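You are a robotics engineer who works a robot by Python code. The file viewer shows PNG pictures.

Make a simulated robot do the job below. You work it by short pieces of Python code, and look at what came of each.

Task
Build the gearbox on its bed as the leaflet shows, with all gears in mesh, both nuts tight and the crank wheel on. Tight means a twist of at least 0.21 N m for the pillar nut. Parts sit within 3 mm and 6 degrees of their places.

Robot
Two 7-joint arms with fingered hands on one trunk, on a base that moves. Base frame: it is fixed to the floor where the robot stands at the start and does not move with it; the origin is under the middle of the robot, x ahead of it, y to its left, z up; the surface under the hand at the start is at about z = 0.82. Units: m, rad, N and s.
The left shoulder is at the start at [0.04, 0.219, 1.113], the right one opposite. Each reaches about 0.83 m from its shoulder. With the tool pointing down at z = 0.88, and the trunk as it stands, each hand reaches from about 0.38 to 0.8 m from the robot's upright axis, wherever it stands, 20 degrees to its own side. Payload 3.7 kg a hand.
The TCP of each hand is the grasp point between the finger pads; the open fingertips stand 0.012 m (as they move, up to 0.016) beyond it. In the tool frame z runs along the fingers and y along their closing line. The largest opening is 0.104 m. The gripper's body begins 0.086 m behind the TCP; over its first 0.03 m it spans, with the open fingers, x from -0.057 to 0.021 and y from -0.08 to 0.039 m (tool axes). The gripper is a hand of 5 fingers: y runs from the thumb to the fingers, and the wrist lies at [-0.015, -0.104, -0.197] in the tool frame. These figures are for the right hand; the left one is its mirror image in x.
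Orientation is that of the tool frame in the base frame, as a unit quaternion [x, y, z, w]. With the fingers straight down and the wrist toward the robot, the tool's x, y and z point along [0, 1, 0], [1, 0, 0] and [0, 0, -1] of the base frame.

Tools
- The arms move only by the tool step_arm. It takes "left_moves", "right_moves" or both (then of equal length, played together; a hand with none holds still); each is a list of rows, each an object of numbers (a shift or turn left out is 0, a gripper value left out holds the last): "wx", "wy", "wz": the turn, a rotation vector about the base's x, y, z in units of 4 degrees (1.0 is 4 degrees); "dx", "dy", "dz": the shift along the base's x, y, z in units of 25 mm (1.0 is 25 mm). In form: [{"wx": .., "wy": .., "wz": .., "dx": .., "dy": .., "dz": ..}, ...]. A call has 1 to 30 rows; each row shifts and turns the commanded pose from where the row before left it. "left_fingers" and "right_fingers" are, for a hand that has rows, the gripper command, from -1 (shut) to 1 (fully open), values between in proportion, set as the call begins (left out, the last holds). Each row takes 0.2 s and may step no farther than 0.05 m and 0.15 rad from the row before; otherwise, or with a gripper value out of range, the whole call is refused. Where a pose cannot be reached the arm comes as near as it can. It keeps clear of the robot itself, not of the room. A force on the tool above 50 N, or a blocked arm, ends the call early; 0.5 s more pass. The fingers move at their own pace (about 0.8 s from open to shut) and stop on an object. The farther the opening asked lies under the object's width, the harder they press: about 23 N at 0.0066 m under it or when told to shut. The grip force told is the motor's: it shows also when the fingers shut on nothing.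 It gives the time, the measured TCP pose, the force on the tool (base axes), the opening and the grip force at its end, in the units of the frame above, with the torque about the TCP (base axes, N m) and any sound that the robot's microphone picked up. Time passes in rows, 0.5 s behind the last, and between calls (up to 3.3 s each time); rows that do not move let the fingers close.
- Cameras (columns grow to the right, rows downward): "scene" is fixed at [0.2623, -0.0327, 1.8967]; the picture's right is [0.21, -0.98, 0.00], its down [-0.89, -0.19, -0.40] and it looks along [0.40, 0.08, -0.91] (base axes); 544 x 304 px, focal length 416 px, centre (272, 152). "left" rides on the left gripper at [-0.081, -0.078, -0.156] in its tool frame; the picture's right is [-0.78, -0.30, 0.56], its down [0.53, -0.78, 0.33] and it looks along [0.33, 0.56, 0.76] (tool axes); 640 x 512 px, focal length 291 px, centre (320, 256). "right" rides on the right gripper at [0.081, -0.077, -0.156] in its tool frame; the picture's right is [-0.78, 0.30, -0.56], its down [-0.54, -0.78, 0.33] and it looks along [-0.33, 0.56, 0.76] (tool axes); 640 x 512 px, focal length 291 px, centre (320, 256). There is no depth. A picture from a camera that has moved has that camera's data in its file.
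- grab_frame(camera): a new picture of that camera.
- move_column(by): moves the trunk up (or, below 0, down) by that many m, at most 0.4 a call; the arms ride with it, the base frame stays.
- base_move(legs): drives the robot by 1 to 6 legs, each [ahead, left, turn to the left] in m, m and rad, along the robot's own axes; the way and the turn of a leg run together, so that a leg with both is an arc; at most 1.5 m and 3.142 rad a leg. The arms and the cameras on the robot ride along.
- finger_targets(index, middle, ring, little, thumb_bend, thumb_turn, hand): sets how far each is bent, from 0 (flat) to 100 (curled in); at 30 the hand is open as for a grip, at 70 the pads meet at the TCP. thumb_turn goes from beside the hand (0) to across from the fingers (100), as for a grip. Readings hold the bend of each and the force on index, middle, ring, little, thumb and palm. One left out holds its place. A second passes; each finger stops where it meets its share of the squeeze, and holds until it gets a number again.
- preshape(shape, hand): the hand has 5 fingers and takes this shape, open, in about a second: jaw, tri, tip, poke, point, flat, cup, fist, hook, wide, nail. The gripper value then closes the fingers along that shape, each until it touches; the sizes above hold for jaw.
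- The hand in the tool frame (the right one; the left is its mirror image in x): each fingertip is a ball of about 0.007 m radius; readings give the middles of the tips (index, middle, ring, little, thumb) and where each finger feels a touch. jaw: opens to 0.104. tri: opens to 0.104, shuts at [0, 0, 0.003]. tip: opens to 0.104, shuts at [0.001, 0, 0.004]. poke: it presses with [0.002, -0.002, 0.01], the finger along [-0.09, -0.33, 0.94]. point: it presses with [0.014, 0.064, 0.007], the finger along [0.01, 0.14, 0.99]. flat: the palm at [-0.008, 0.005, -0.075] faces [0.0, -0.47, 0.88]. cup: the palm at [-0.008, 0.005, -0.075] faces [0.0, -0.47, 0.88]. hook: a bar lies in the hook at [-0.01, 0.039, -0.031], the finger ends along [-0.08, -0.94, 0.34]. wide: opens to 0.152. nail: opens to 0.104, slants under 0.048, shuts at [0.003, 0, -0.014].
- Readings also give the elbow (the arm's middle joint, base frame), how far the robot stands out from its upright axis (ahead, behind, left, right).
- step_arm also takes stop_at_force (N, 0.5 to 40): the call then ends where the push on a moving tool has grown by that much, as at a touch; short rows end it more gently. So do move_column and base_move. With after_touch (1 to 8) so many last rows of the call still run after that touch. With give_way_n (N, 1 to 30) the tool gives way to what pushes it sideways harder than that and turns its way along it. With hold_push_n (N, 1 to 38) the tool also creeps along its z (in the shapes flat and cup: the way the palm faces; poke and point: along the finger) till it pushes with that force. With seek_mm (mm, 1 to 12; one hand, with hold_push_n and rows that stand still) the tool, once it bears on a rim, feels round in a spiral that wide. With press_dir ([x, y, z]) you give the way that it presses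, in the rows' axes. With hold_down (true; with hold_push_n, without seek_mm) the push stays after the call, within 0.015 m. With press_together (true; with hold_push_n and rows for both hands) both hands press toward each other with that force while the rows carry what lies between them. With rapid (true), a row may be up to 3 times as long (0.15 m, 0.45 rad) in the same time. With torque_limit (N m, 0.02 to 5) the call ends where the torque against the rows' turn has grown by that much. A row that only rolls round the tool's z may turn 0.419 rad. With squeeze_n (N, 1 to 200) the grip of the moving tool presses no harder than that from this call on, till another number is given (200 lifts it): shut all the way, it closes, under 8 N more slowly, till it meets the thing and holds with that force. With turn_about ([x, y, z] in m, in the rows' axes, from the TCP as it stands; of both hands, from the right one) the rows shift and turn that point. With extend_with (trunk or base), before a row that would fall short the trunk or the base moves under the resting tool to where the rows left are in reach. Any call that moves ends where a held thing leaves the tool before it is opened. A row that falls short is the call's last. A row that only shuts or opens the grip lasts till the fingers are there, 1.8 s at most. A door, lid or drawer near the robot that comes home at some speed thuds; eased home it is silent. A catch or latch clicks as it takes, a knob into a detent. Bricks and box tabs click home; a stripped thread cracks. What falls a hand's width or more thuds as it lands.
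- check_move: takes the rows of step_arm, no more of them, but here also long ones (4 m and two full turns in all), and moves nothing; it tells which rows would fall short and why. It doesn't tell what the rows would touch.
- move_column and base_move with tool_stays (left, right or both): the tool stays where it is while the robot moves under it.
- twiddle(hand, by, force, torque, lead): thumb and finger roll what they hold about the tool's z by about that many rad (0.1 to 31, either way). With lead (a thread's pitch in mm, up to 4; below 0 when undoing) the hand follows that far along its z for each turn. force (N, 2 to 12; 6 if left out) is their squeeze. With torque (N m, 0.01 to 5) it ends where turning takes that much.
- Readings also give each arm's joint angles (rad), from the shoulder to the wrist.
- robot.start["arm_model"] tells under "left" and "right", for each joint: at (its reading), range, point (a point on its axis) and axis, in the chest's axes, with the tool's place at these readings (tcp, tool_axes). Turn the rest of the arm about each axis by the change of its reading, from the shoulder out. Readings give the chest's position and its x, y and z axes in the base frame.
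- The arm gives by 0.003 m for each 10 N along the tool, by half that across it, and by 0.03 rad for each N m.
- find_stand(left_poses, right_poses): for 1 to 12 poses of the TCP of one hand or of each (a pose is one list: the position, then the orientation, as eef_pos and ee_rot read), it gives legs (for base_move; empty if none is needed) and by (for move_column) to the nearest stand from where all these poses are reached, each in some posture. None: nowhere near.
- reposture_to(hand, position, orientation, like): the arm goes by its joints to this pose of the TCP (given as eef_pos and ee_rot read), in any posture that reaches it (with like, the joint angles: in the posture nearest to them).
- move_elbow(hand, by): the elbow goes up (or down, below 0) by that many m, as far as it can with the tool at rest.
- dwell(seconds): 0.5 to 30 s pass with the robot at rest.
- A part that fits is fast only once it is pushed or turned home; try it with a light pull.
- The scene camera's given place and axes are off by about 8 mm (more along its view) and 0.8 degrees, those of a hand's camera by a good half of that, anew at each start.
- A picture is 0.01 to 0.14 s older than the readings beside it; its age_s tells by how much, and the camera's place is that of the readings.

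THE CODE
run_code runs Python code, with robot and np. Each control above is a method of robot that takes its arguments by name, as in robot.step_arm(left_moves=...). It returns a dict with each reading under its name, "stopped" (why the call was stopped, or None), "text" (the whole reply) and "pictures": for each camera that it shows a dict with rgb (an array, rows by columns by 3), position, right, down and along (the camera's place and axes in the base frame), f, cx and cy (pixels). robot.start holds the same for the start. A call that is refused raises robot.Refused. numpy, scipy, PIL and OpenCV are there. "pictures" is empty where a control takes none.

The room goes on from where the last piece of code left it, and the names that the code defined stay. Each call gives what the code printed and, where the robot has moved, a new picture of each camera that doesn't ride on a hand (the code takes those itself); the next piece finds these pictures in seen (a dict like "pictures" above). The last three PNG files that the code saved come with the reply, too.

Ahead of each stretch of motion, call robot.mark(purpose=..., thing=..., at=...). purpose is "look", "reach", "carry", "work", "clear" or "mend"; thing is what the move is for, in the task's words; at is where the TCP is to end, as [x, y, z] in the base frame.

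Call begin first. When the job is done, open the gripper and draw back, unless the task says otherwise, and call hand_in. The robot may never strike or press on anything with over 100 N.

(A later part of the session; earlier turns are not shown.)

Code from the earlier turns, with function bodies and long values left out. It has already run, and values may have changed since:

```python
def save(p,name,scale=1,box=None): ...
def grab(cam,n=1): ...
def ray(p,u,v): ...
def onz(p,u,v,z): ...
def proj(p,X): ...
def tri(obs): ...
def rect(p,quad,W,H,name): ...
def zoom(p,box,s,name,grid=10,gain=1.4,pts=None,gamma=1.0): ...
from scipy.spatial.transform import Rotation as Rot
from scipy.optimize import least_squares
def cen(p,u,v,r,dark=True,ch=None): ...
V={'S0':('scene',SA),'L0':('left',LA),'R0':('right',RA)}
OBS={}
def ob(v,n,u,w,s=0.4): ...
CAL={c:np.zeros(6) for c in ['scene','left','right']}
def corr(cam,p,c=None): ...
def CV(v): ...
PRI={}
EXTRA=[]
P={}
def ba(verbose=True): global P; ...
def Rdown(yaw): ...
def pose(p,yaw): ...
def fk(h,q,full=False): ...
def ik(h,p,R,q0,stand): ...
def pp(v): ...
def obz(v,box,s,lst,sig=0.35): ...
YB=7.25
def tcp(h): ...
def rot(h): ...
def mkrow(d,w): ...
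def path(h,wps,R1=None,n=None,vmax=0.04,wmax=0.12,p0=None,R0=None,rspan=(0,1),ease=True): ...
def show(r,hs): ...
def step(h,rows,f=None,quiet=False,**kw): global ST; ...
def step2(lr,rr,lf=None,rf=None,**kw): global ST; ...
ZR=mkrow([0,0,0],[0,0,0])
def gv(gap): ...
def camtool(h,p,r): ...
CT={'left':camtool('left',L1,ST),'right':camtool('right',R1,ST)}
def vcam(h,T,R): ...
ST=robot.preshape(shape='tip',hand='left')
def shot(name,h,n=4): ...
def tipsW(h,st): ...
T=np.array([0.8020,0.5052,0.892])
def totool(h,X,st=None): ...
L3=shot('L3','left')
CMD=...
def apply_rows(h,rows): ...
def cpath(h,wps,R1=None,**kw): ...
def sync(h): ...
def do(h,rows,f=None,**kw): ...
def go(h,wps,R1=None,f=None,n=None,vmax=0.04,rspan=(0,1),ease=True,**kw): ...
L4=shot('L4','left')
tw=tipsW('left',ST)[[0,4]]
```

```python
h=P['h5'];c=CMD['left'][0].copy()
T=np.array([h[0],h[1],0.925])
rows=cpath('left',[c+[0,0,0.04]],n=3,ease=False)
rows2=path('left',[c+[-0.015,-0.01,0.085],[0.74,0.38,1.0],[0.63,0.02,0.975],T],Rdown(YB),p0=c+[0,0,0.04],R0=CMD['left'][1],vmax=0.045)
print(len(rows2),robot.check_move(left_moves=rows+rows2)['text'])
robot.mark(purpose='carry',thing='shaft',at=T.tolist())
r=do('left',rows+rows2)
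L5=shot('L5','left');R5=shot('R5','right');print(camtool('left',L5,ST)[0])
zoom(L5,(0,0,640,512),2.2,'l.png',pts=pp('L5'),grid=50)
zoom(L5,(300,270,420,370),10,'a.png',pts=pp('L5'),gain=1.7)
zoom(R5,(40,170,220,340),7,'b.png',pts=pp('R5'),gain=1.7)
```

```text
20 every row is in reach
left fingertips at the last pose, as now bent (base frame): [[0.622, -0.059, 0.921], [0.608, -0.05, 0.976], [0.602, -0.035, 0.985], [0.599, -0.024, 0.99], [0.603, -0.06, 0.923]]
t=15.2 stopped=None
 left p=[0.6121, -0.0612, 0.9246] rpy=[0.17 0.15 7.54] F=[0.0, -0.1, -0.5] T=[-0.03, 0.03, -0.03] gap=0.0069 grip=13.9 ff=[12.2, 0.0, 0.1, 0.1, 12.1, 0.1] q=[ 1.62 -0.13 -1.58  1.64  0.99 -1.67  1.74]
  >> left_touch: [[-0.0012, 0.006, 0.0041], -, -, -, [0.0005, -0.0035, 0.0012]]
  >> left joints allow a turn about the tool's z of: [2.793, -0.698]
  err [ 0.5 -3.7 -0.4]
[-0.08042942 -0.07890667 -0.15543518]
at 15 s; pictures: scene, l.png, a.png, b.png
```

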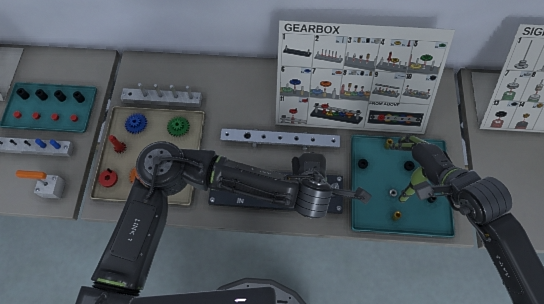

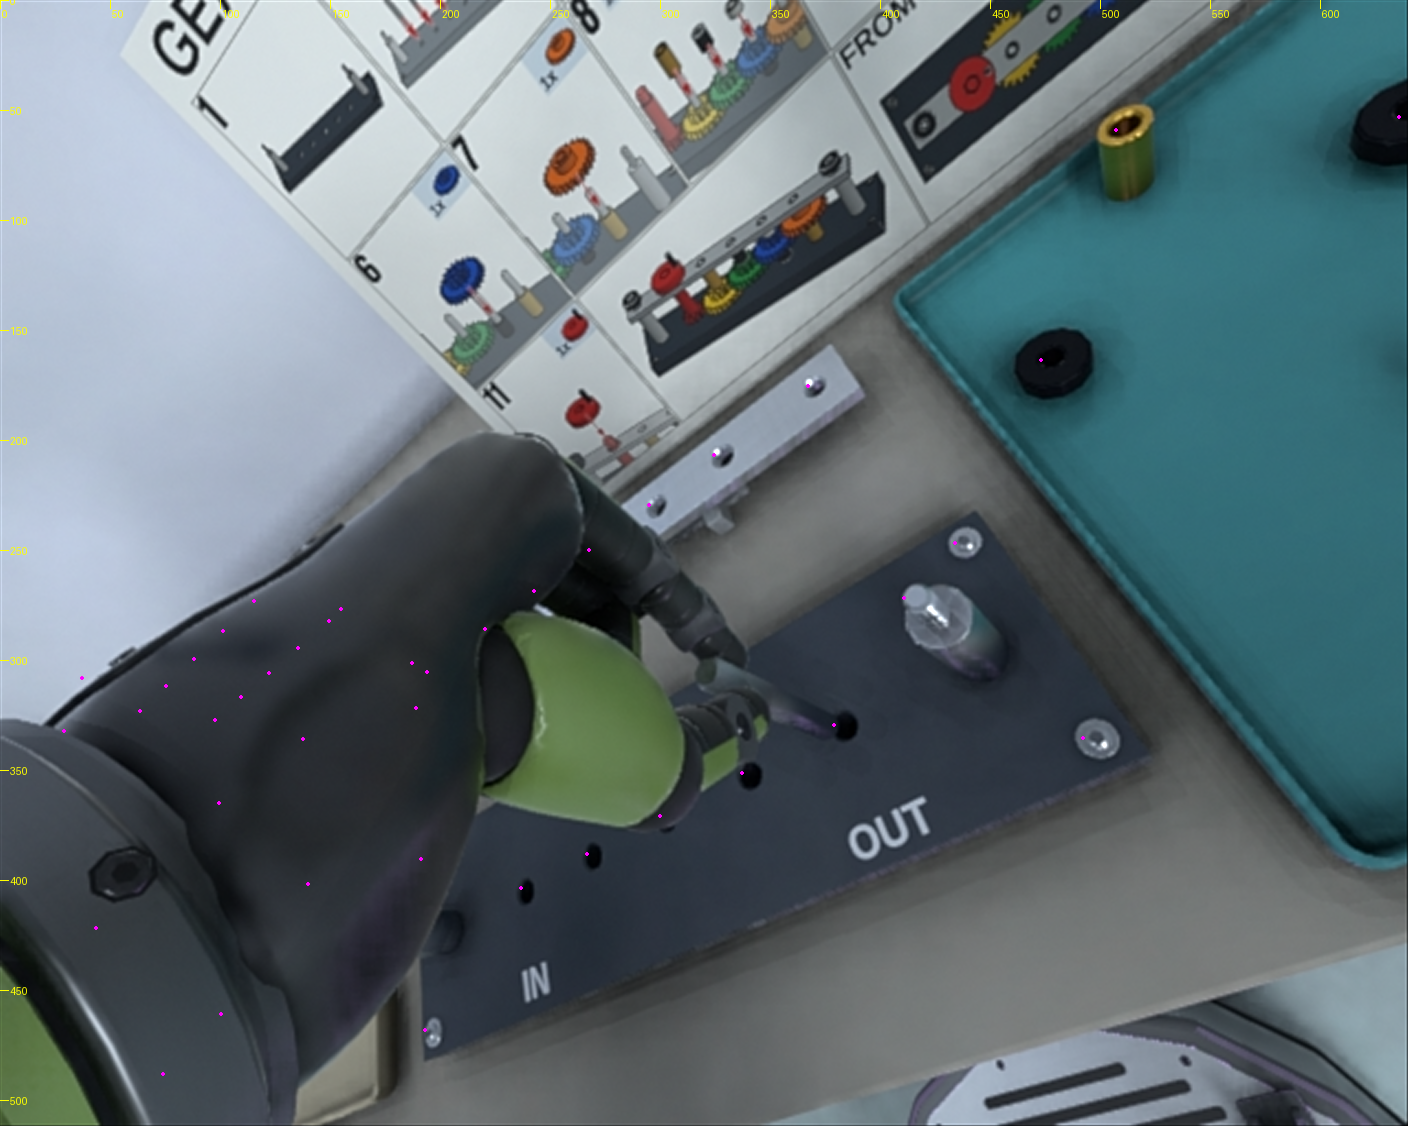

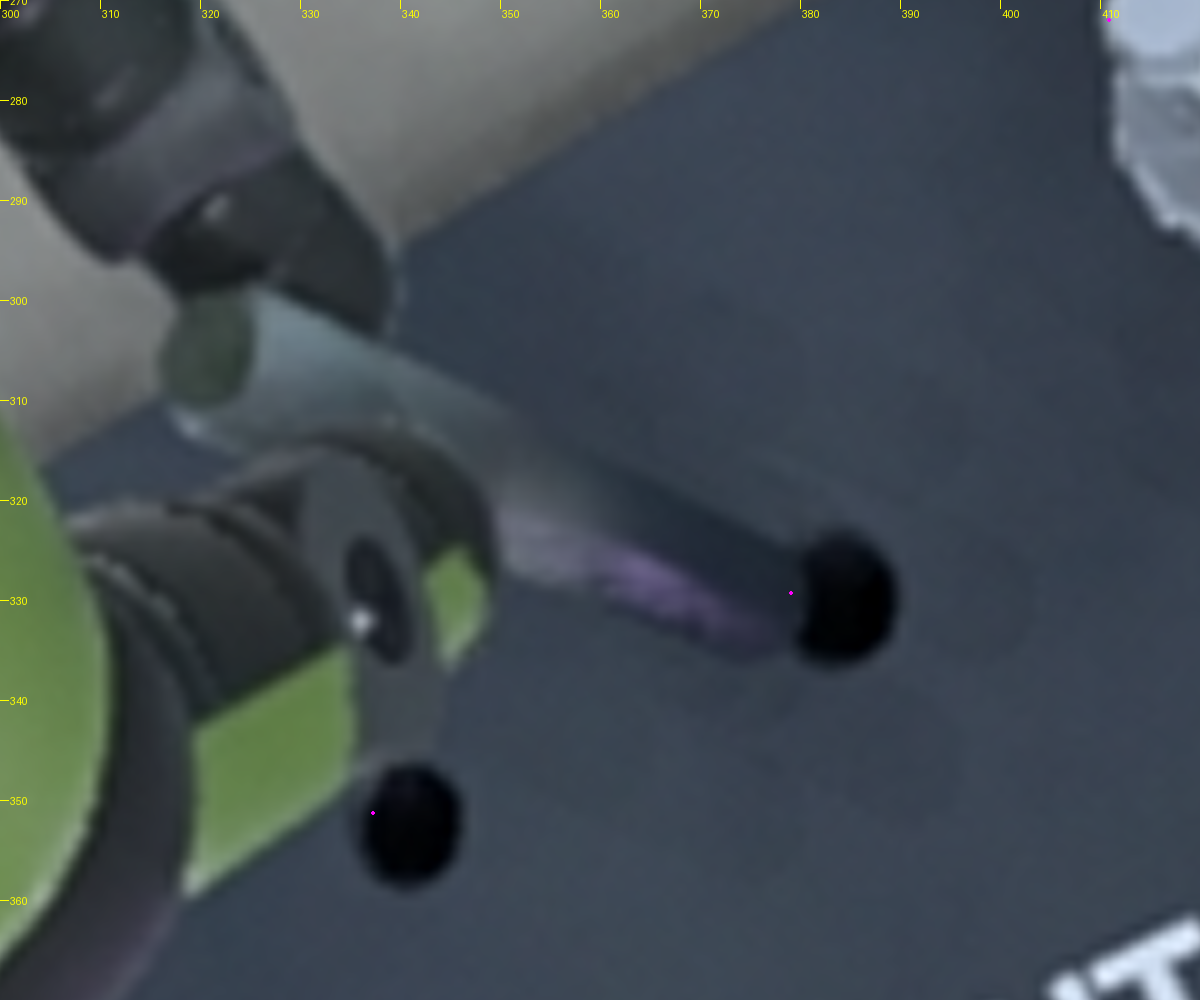

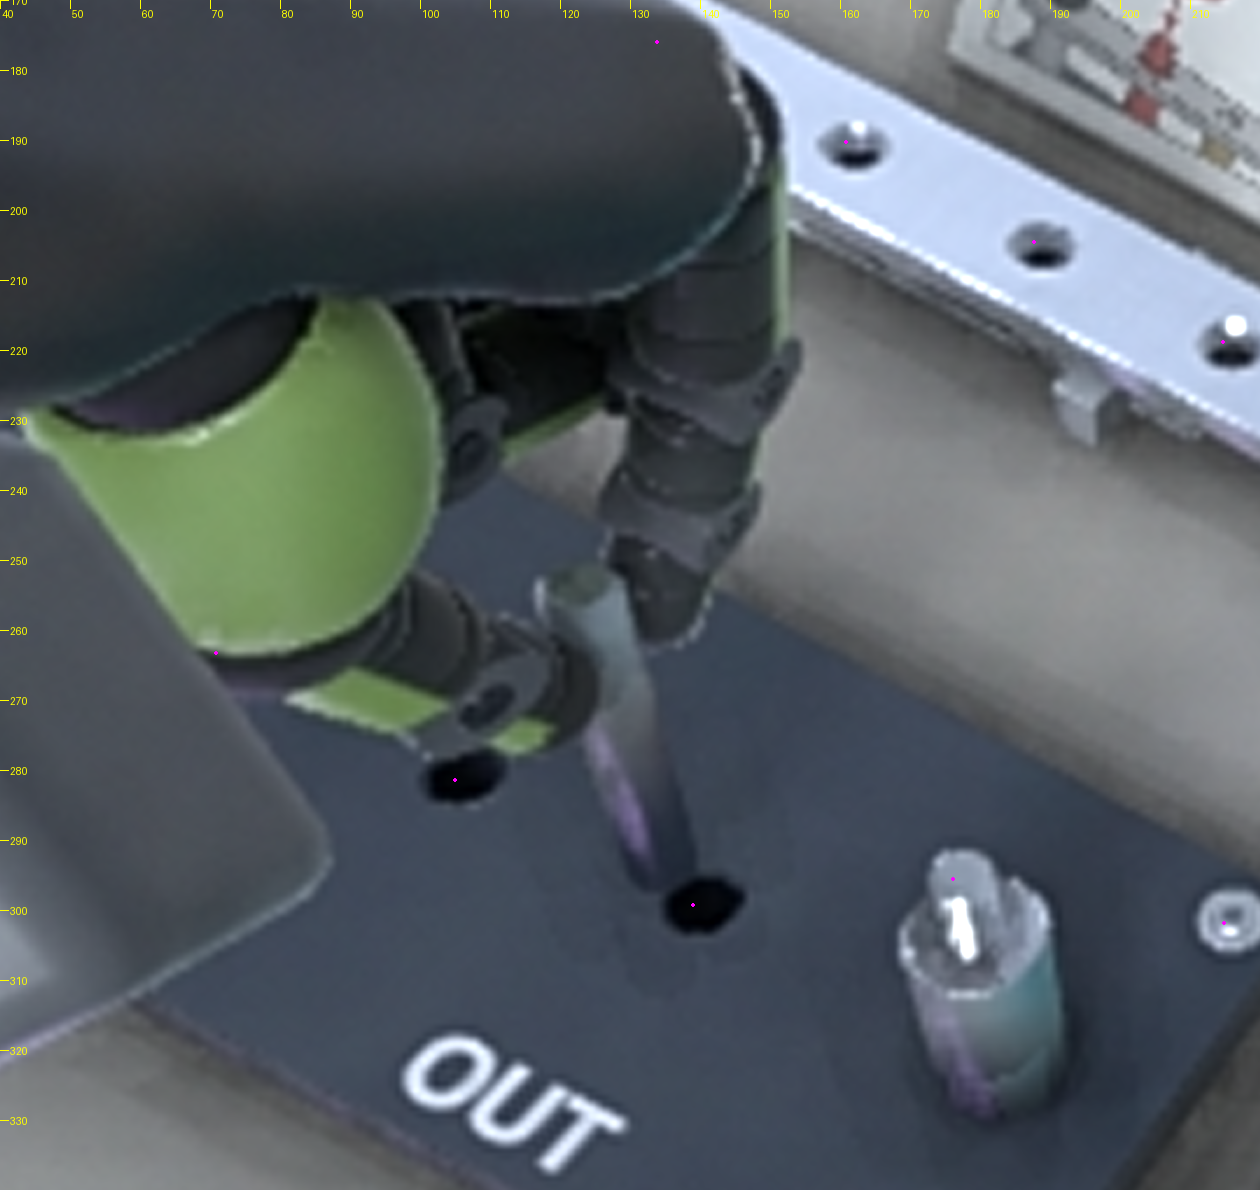

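```python
DV={}
def CV(v): return corr(V[v][0],V[v][1],CAL[V[v][0]]+DV.get(v,0))
SIGV=np.array([.001]*3+[.003]*3)
from scipy.sparse import lil_matrix
def ba(verbose=True):
    global P
    names=sorted({n for (v,n) in OBS if sum(1 for (w,m) in OBS if m==n)>=2 or n in PRI})
    X0=[]
    for n in names:
        o=[(CV(v),u,w) for (v,m),(u,w,s) in OBS.items() if m==n]
        X0.append(P[n] if n in P else tri(o)[0] if len(o)>1 else onz(*o[0],PRI[n][0][2]))
    cams=list(CAL);keys=[k for k in OBS if k[1] in names];vs=sorted({k[0] for k in keys})
    ix={n:i for i,n in enumerate(names)}
    keys=sorted(keys);grp={v:[k for k in keys if k[0]==v] for v in vs}
    gi={v:[ix[k[1]] for k in grp[v]] for v in vs};go_={v:np.array([OBS[k] for k in grp[v]]) for v in vs}
    sg=np.array([OBS[k][2] for k in keys])[:,None]
    def f(x,det=False):
        C={c:x[6*i:6*i+6] for i,c in enumerate(cams)};D=x[18:18+6*len(vs)].reshape(-1,6);X=x[18+6*len(vs):].reshape(-1,3)
        e=np.concatenate([proj(corr(V[v][0],V[v][1],C[V[v][0]]+D[i]),X[gi[v]])-go_[v][:,:2] for i,v in enumerate(vs)])
        if det: return e
        r=[(e/sg).ravel()]
        for c in cams: r.append(C[c]/(np.array([.006,.006,.01,.01,.01,.01]) if c=='scene' else np.array([.003,.003,.004,.006,.006,.006])))
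        for i,v in enumerate(vs): r.append(D[i]/(1e-5 if V[v][0]=='scene' else SIGV))
        for n,(m,s) in PRI.items():
            if n in ix: r.append((X[ix[n]]-m)/s)
        for g in EXTRA: r.append(np.atleast_1d(g(lambda n:X[ix[n]])))
        return np.concatenate(r)
    x0=np.concatenate([CAL[c] for c in cams]+[DV.get(v,np.zeros(6)) for v in vs]+[np.ravel(X0)])
    s=least_squares(f,x0,x_scale=0.001,loss='soft_l1',f_scale=2,max_nfev=20)
    for i,c in enumerate(cams): CAL[c]=s.x[6*i:6*i+6]
    for i,v in enumerate(vs): DV[v]=s.x[18+6*i:24+6*i]
    P=dict(zip(names,s.x[18+6*len(vs):].reshape(-1,3)))
    e=f(s.x,True)
    print('rms',np.sqrt((e**2).mean()).round(2),[(k,x.round(1)) for k,x in zip(keys,e) if np.hypot(*x)>0.9])
    for c in cams: print(c,CAL[c].round(4))
    if verbose:
        for v in vs: print(v,(DV[v]*1000).round(1))
        for n in names: print(n,P[n].round(4))
def loc(v):
    ks=[k for k in OBS if k[0]==v and k[1] in P];X=np.array([P[k[1]] for k in ks]);o=np.array([OBS[k] for k in ks])
    def f(d): return np.r_[((proj(corr(V[v][0],V[v][1],CAL[V[v][0]]+d),X)-o[:,:2])/o[:,2:]).ravel(),d/SIGV]
    s=least_squares(f,np.zeros(6),x_scale=0.001,loss='soft_l1',f_scale=2);DV[v]=s.x
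    print(v,'loc',(s.x*1000).round(1),'res',{k[1]:float(np.hypot(*e).round(1)) for k,e in zip(ks,proj(CV(v),X)-o[:,:2])})
    return CV(v)
for n,a,b,rr_ in [('h4',750,776,9),('h2',593,856,8),('h1',526,891,7)]: ob('L5',n,*cen(L5,a/2.2,b/2.2,rr_),0.25)
for n,a,b,rr_ in [('bs3',965,542,10),('bs4',1097,738,13)]: ob('L5',n,*cen(L5,a/2.2,b/2.2,rr_,dark=False),0.4)
ob('L5','h5',383.3,329.8,0.4)
obz('L5',(0,0),2.2,[('b6',813,384),('b5',722,455),('b4',655,505),('brassA',1127,123),('nutB',1052,356),('p2',916,596),('bs2',433,1032)],0.6)
obz('L4',(290,250),7,[('r2',661,136),('k2',888,302),('k1',511,510)],0.4)
obz('L3',(290,250),7,[('r2',677,113),('k2',902,287),('k1',526,497),('r1',232,386)],0.4)
PRI['fi2']=(PRI['fi2'][0],0.001);PRI['ft2']=(PRI['ft2'][0],0.001)
ba()
```

```text
rms 0.18 []
scene [ 0.0028  0.0053  0.0125 -0.0094 -0.0049  0.013 ]
left [-0.0047  0.0005  0.0032  0.0002 -0.0098 -0.0024]
right [-0.0014  0.0012 -0.0001 -0.005   0.0006  0.    ]
L0 [ 0.4 -0.2 -0.3 -0.5 -0.5 -1. ]
L1 [-0.3 -0.4  0.4 -0.   1.1 -2.2]
L2 [ 0.6 -0.4 -0.8 -0.3  1.6  2.3]
L3 [ 0.6  0.2 -0.5  0.3  0.3 -1.1]
L4 [-0.3  0.7  0.1 -0.8 -0.2  0.3]
L5 [-1.8  0.2  1.3  1.4 -5.8  1.2]
R0 [ 0.8  1.  -0.8 -0.9  0.7  0.3]
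R1 [-0.   0.2  0.2 -1.  -0.5  0.2]
R2 [-0.9 -1.   0.6  0.7 -0.1 -0.5]
S0 [ 0.  0.  0. -0. -0.  0.]
b0 [0.7292 0.1964 0.8471]
b1 [0.7362 0.1404 0.8471]
b2 [0.7417 0.0956 0.8478]
b3 [0.7474 0.0507 0.8477]
b4 [0.7529 0.0058 0.8479]
b5 [ 0.7587 -0.039   0.8478]
b6 [ 0.7663 -0.0953  0.8473]
bc1 [0.7437 0.2151 0.8456]
bc2 [0.7103 0.2109 0.8446]
blackA [ 0.7325 -0.3592  0.8468]
blackB [ 0.6598 -0.3762  0.8297]
blue [0.7182 0.4621 0.8476]
brassA [ 0.7858 -0.2448  0.8575]
brassB [ 0.5886 -0.2826  0.8549]
bs1 [0.6185 0.1992 0.8451]
bs2 [0.5393 0.1893 0.845 ]
bs3 [ 0.6593 -0.1259  0.8446]
bs4 [ 0.5803 -0.1359  0.8451]
crank [0.5442 0.4804 0.8427]
fi2 [0.8214 0.5013 0.9425]
ft2 [0.7748 0.4945 0.944 ]
green [0.7316 0.3411 0.8477]
h1 [0.5879 0.1211 0.8438]
h2 [0.5936 0.0763 0.8438]
h3 [0.5991 0.0315 0.8438]
h4 [ 0.6047 -0.0133  0.8438]
h5 [ 0.6106 -0.0579  0.8438]
k1 [0.801  0.5032 0.8477]
k2 [0.8067 0.4588 0.8477]
k3 [0.8124 0.4144 0.8477]
k4 [0.8174 0.3701 0.8477]
k5 [0.8228 0.3258 0.8477]
nutA [ 0.7347 -0.3063  0.8411]
nutB [ 0.7167 -0.1833  0.8427]
orange [0.5697 0.3966 0.8486]
p2 [ 0.6182 -0.114   0.9129]
r1 [0.801  0.5036 0.9025]
r2 [0.8067 0.4594 0.9024]
r3 [0.8124 0.4148 0.9024]
r4 [0.8179 0.3703 0.9026]
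r5 [0.8233 0.3259 0.9025]
red [0.6372 0.4817 0.8998]
rs [0.8253 0.3078 0.8487]
whiteA [ 0.6519 -0.2708  0.8376]
whiteB [ 0.6926 -0.3285  0.8363]
yellow [0.6282 0.3112 0.8477]
at 15 s; pictures: none, as the robot has not moved
```

```python
obz('R5',(40,170),7,[('b3',854,144),('b4',1041,244),('b5',1232,339),('bs3',1229,920),('p2',962,875)],0.4)
ob('R5','h5',*cen(R5,140.5,299.2,7),0.25)
ob('R5','bs4',*cen(R5,172.5,359.7,8,dark=False),0.3)
cr=loc('R5');cl=CV('L5')
top,e1=tri([(cl,320.7,305.0),(cr,122.9,253.3)]);bot,e2=tri([(cl,375.7,330.3),(cr,134.6,293.1)])
print(top,e1,bot,e2,np.linalg.norm(top-bot),'hole',P['h5'])
def campose(h,c):
    t,A=CT[h];c0=corr(h,dict(position=t,right=A[:,0],down=A[:,1],along=A[:,2]))
    A0=np.array([c0['right'],c0['down'],c0['along']]).T;B=np.array([c['right'],c['down'],c['along']]).T
    R=Rot.from_matrix(B@A0.T);return c['position']-R.apply(c0['position']),R
CT['left']=(np.array([-0.0812,-0.0765,-0.1545]),CT['left'][1]);CT['right']=(np.array([0.082,-0.0773,-0.1562]),CT['right'][1])
Tv,Rv=campose('left',cl);print(Tv,(Rv*Rdown(0).inv()).as_euler('xyz',degrees=True),CMD['left'][0])
print(Rv.inv().apply(top-Tv),Rv.inv().apply(bot-Tv))
for L in [0.075,0.08,0.085]:
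    print(L,onz(cl,320.7,305,Tv[2]+0.011),onz(cl,375.7,330.3,Tv[2]+0.011-L))
```

```text
R5 loc [-0.9  0.1  0.   0.8 -2.6  0.4] res {'b3': 0.3, 'b4': 0.3, 'b5': 0.5, 'bs3': 0.3, 'p2': 0.1, 'h5': 0.3, 'bs4': 0.5}
[ 0.61376209 -0.05684082  0.93479862] [array([-0.2, -0. ]), array([0.1, 0.1])] [ 0.6065794  -0.0602064   0.86737119] [array([-0.5, -0.5]), array([-0.2,  0.5])] 0.0678923890781462 hole [ 0.61060582 -0.0579043   0.84375542]
[ 0.61066333 -0.05826448  0.92574368] [0.38656403 0.1220381  7.39664316] [ 0.61162725 -0.0575479   0.925     ]
[ 0.00107401  0.00323696 -0.00905482] [-0.00179386 -0.0041756   0.05837074]
0.075 [ 0.61279118 -0.05817001  0.93674368] [ 0.60761276 -0.05823816  0.86174368]
0.08 [ 0.61279118 -0.05817001  0.93674368] [ 0.60898191 -0.05626552  0.85674368]
0.085 [ 0.61279118 -0.05817001  0.93674368] [ 0.61035106 -0.05429288  0.85174368]
at 15 s; pictures: none, as the robot has not moved
```

```python
top=onz(cl,320.7,305,Tv[2]+0.011);bot=onz(cl,375.7,330.3,Tv[2]+0.011-0.076)
def align(a,b):
    a=a/np.linalg.norm(a);b=b/np.linalg.norm(b);c=np.cross(a,b);s=np.linalg.norm(c)
    return Rot.from_rotvec(c/(s+1e-12)*np.arctan2(s,a@b))
dR=align(bot-top,np.array([0,0,-1.]));print(np.degrees(dR.as_rotvec()))
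goal=P['h5']+[0,0,0.006]
Tn=goal-dR.apply(bot-Tv)+(CMD['left'][0]-Tv);print(Tn)
robot.mark(purpose='carry',thing='shaft',at=Tn.tolist())
r=go('left',[Tn],dR*CMD['left'][1],n=3)
L6=shot('L6','left');R6=shot('R6','right')
zoom(L6,(300,270,420,370),10,'a.png',gain=2.2)
zoom(R6,(90,240,190,320),10,'b.png',gain=2)
```

```text
[-0.24570987 -3.69239002 -0.        ]
[ 0.61015469 -0.05732963  0.91405684]
t=16.3 stopped=None
 left p=[0.61, -0.06, 0.9148] rpy=[-0.56 -3.7   7.4 ] F=[-0.6, 1.0, -1.5] T=[0.03, -0.04, -0.01] gap=0.0058 grip=6.2 ff=[11.3, 0.1, 0.0, 0.0, 11.2, 0.0] q=[ 1.61 -0.12 -1.63  1.7   0.91 -1.67  1.81]
  >> left_touch: [[-0.0026, 0.0052, 0.0036], -, -, -, [0.0017, -0.0027, 0.0031]]
  >> left joints allow a turn about the tool's z of: [2.967, -0.873]
  err [-0.2 -2.7  0.7]
at 16 s; pictures: scene, a.png, b.png
```

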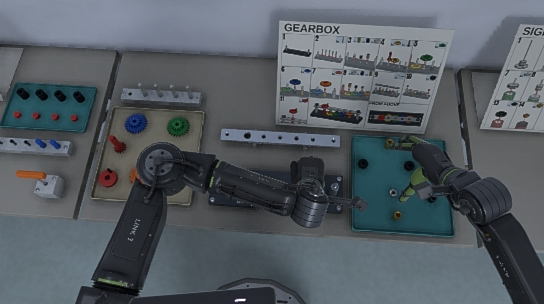

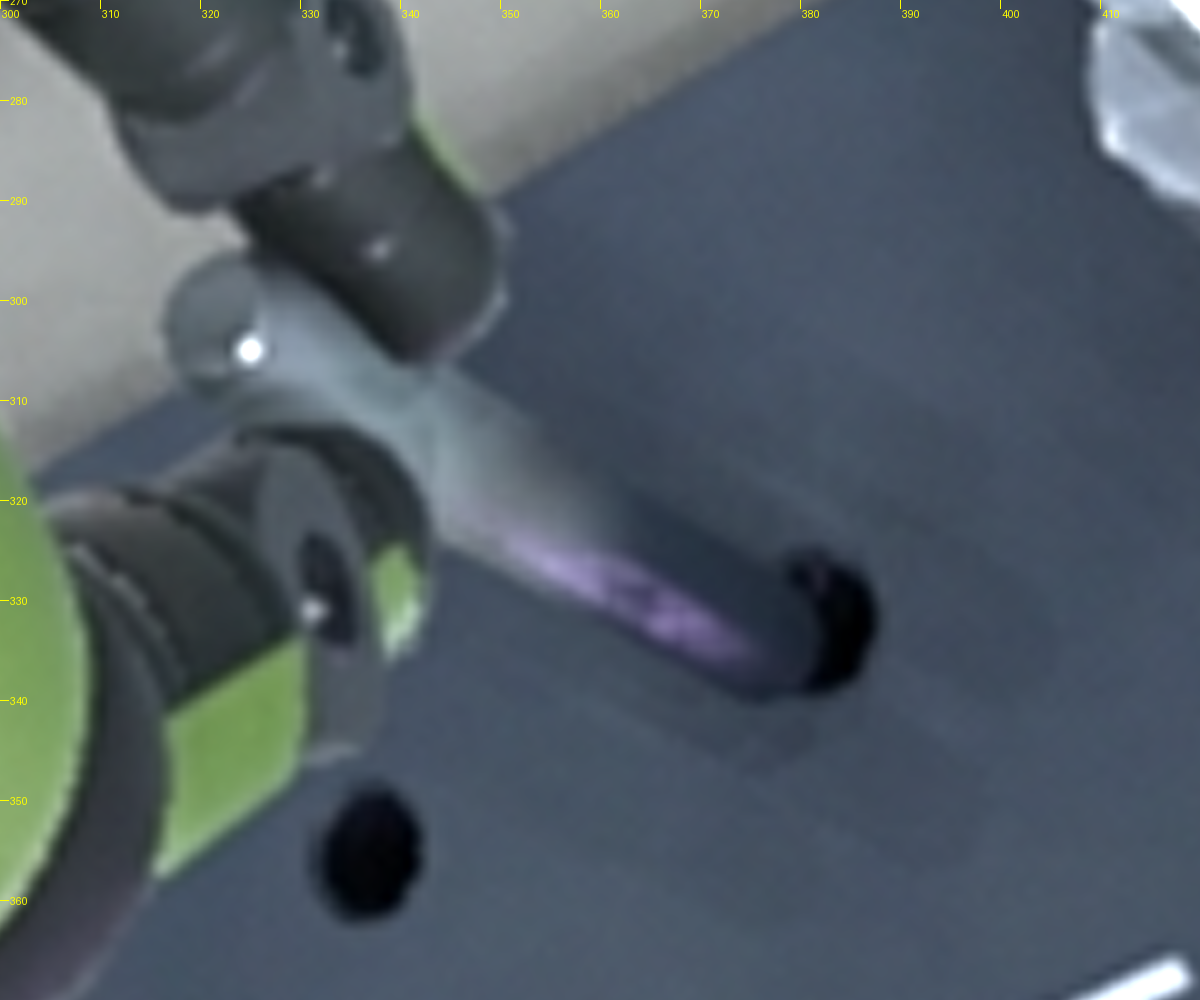

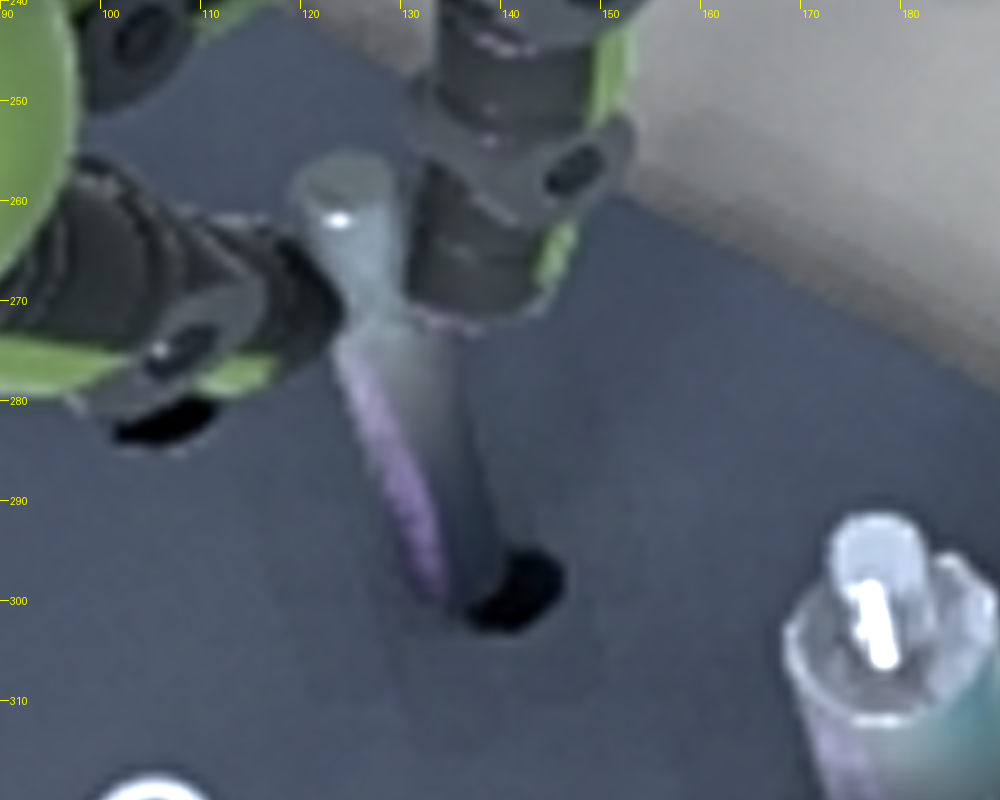

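```python
print(ST['left_fingertips'])
robot.mark(purpose='mend',thing='shaft',at=CMD['left'][0].tolist())
r=go('left',[CMD['left'][0]+[0.002,0,0]],n=1,f=-1,squeeze_n=5)
print(ST['left_fingertips'])
L6=shot('L6','left');R6=shot('R6','right')
zoom(L6,(300,270,420,370),10,'a.png',gain=2.2)
zoom(R6,(90,240,190,320),10,'b.png',gain=2)
zoom(L6,(0,0,640,512),2.2,'l.png',pts=pp('L6'),grid=50)
```

```text
[[-0.0056, 0.0081, 0.0036], [0.0082, -0.0026, -0.0588], [0.0249, -0.0047, -0.0661], [0.0368, -0.0069, -0.0705], [0.0043, -0.0082, 0.0027]]
t=17.0 stopped=None
 left p=[0.6117, -0.0596, 0.9147] rpy=[-0.64 -3.61  7.4 ] F=[0.3, 0.2, -0.4] T=[0.01, -0.01, -0.01] gap=0.0088 grip=3.1 ff=[0.1, 0.0, 0.0, 0.0, 0.0, 0.0] q=[ 1.61 -0.12 -1.63  1.69  0.91 -1.67  1.8 ]
  >> left joints allow a turn about the tool's z of: [2.967, -0.873]
  err [-0.5 -2.3  0.6]
[[-0.0008, 0.0092, 0.0028], [0.0084, -0.0031, -0.0563], [0.0253, -0.0051, -0.0627], [0.0365, -0.0077, -0.0684], [-0.0019, -0.0095, 0.0021]]
at 18 s; pictures: scene, a.png, b.png, l.png
```

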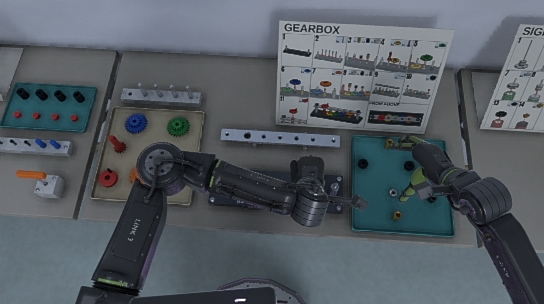

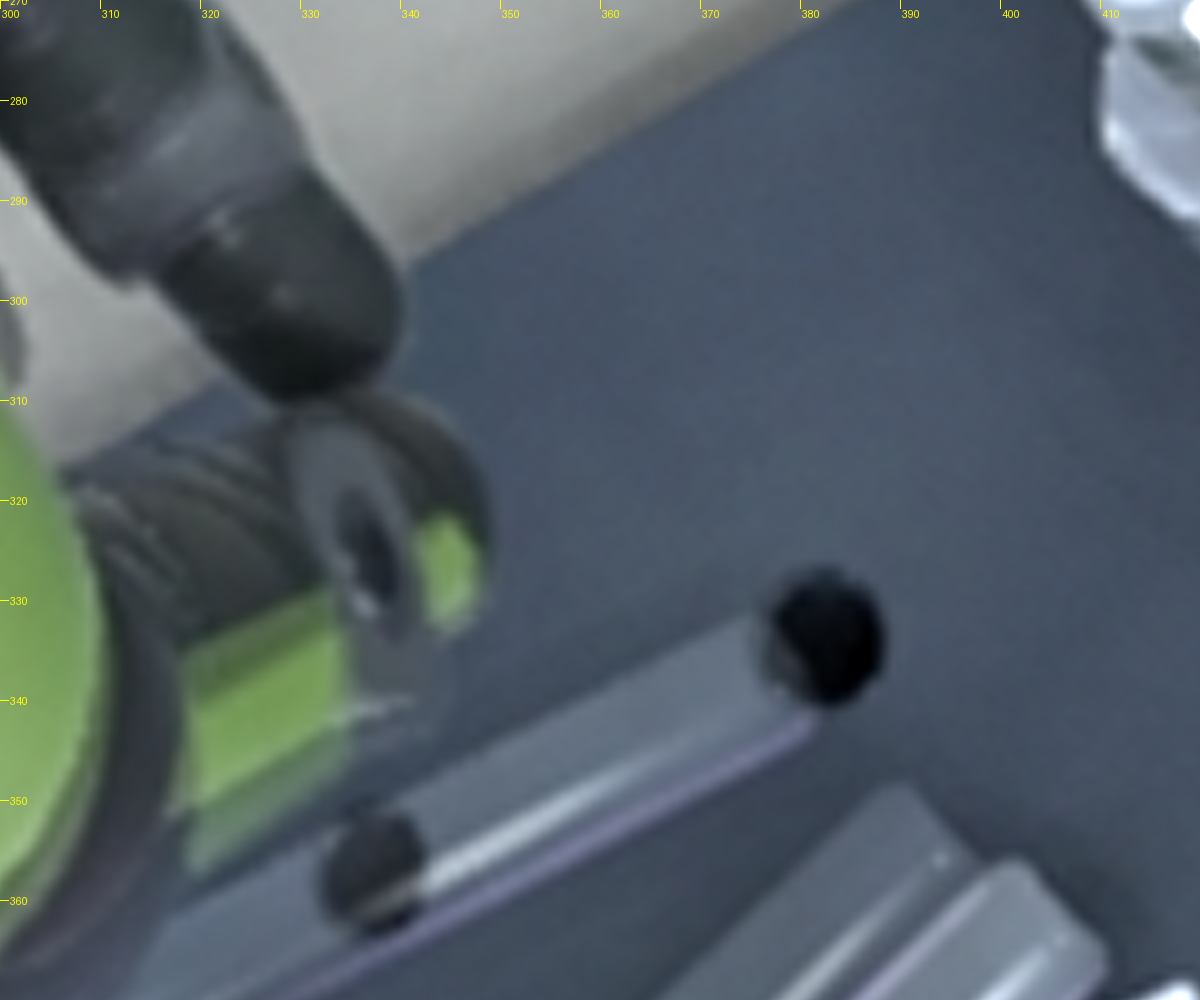

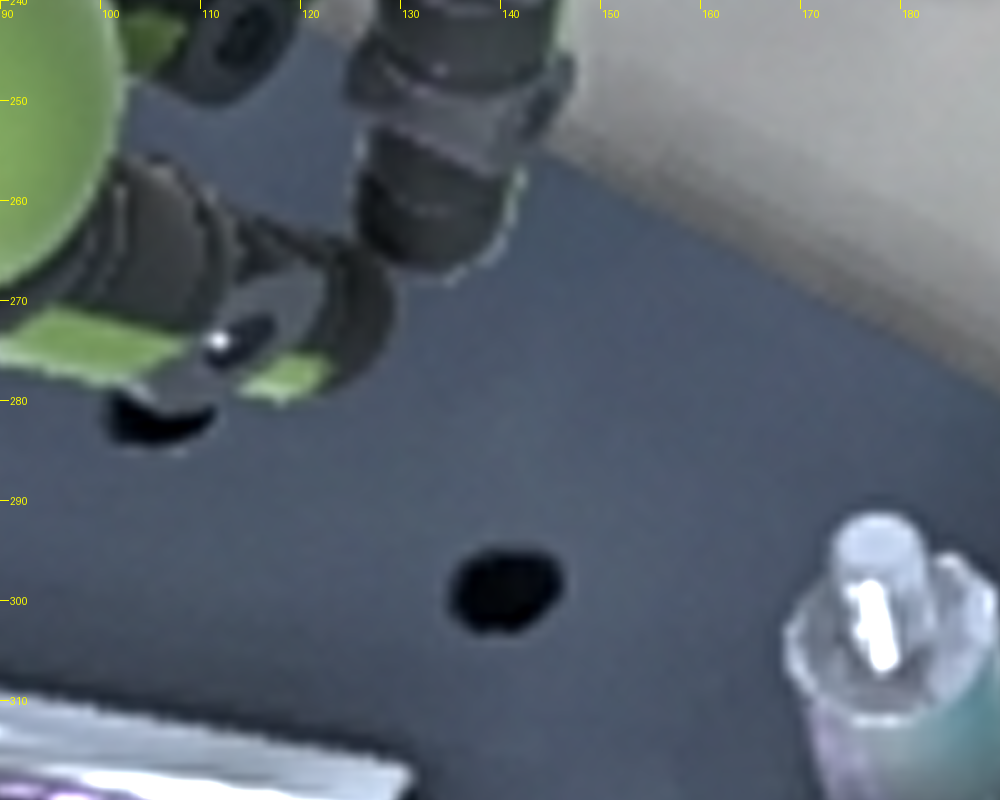

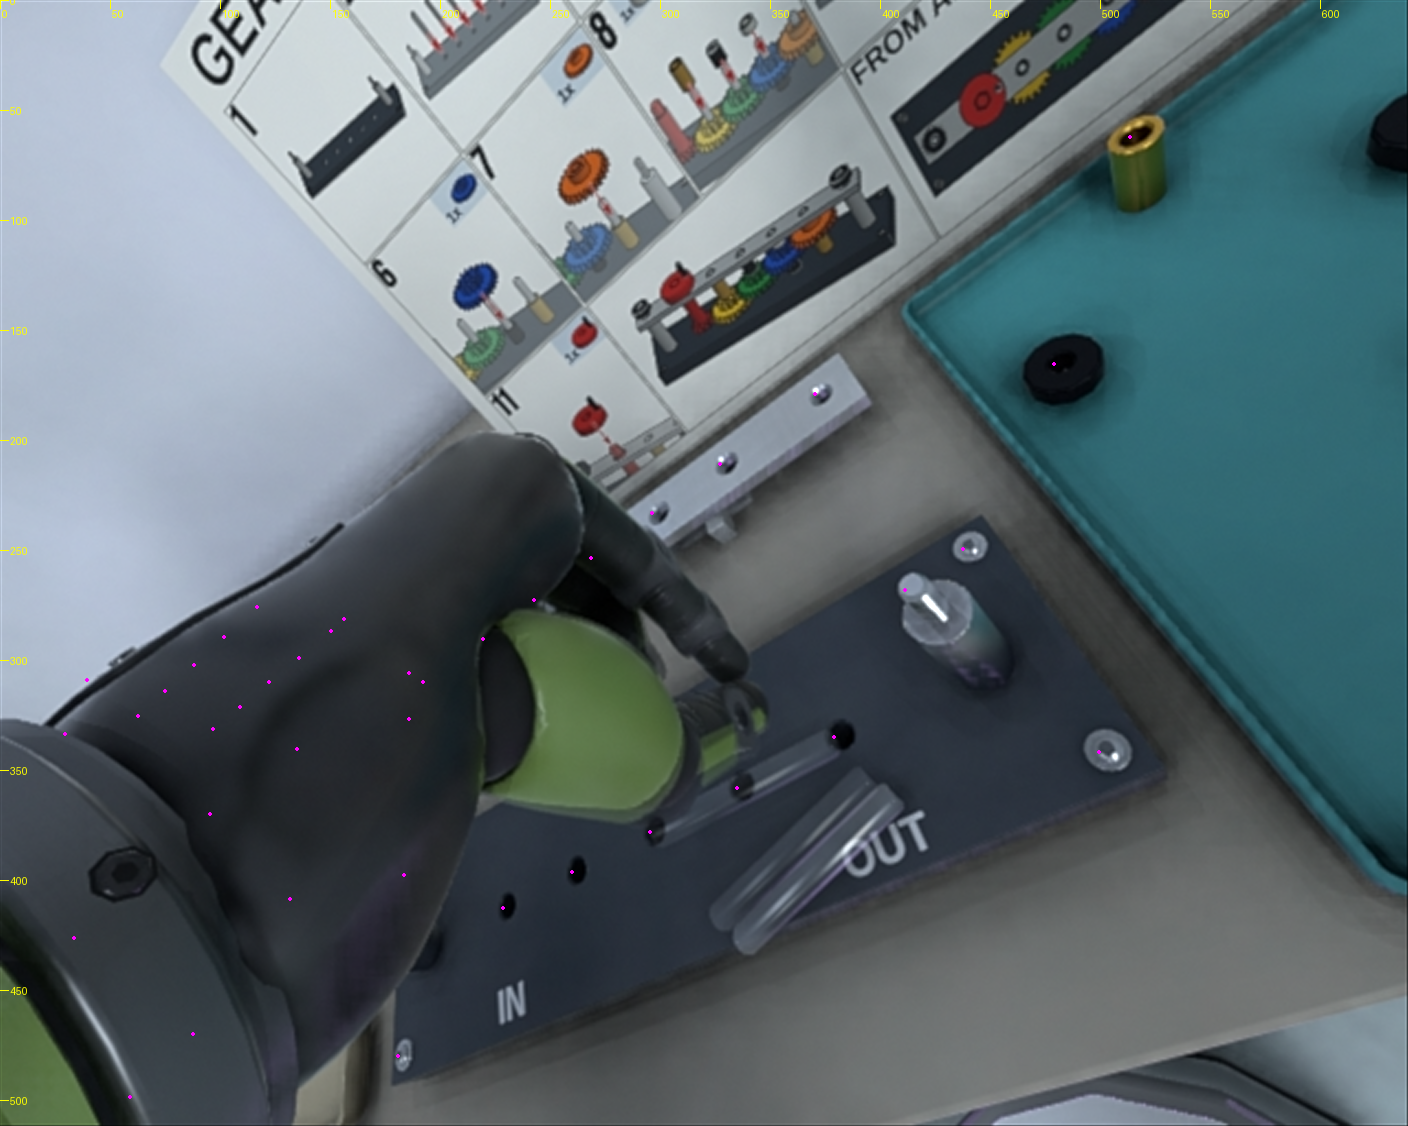

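```python
L7=shot('L7','left',1);R7=shot('R7','right',1);S7=grab('scene',1)
zoom(L7,(150,220,640,512),3,'l.png',grid=50)
zoom(R7,(0,170,300,512),4,'r.png',grid=50)
zoom(S7,(150,120,420,304),5,'s.png',grid=20)
```

```text
at 18 s; pictures: l.png, r.png, s.png
```

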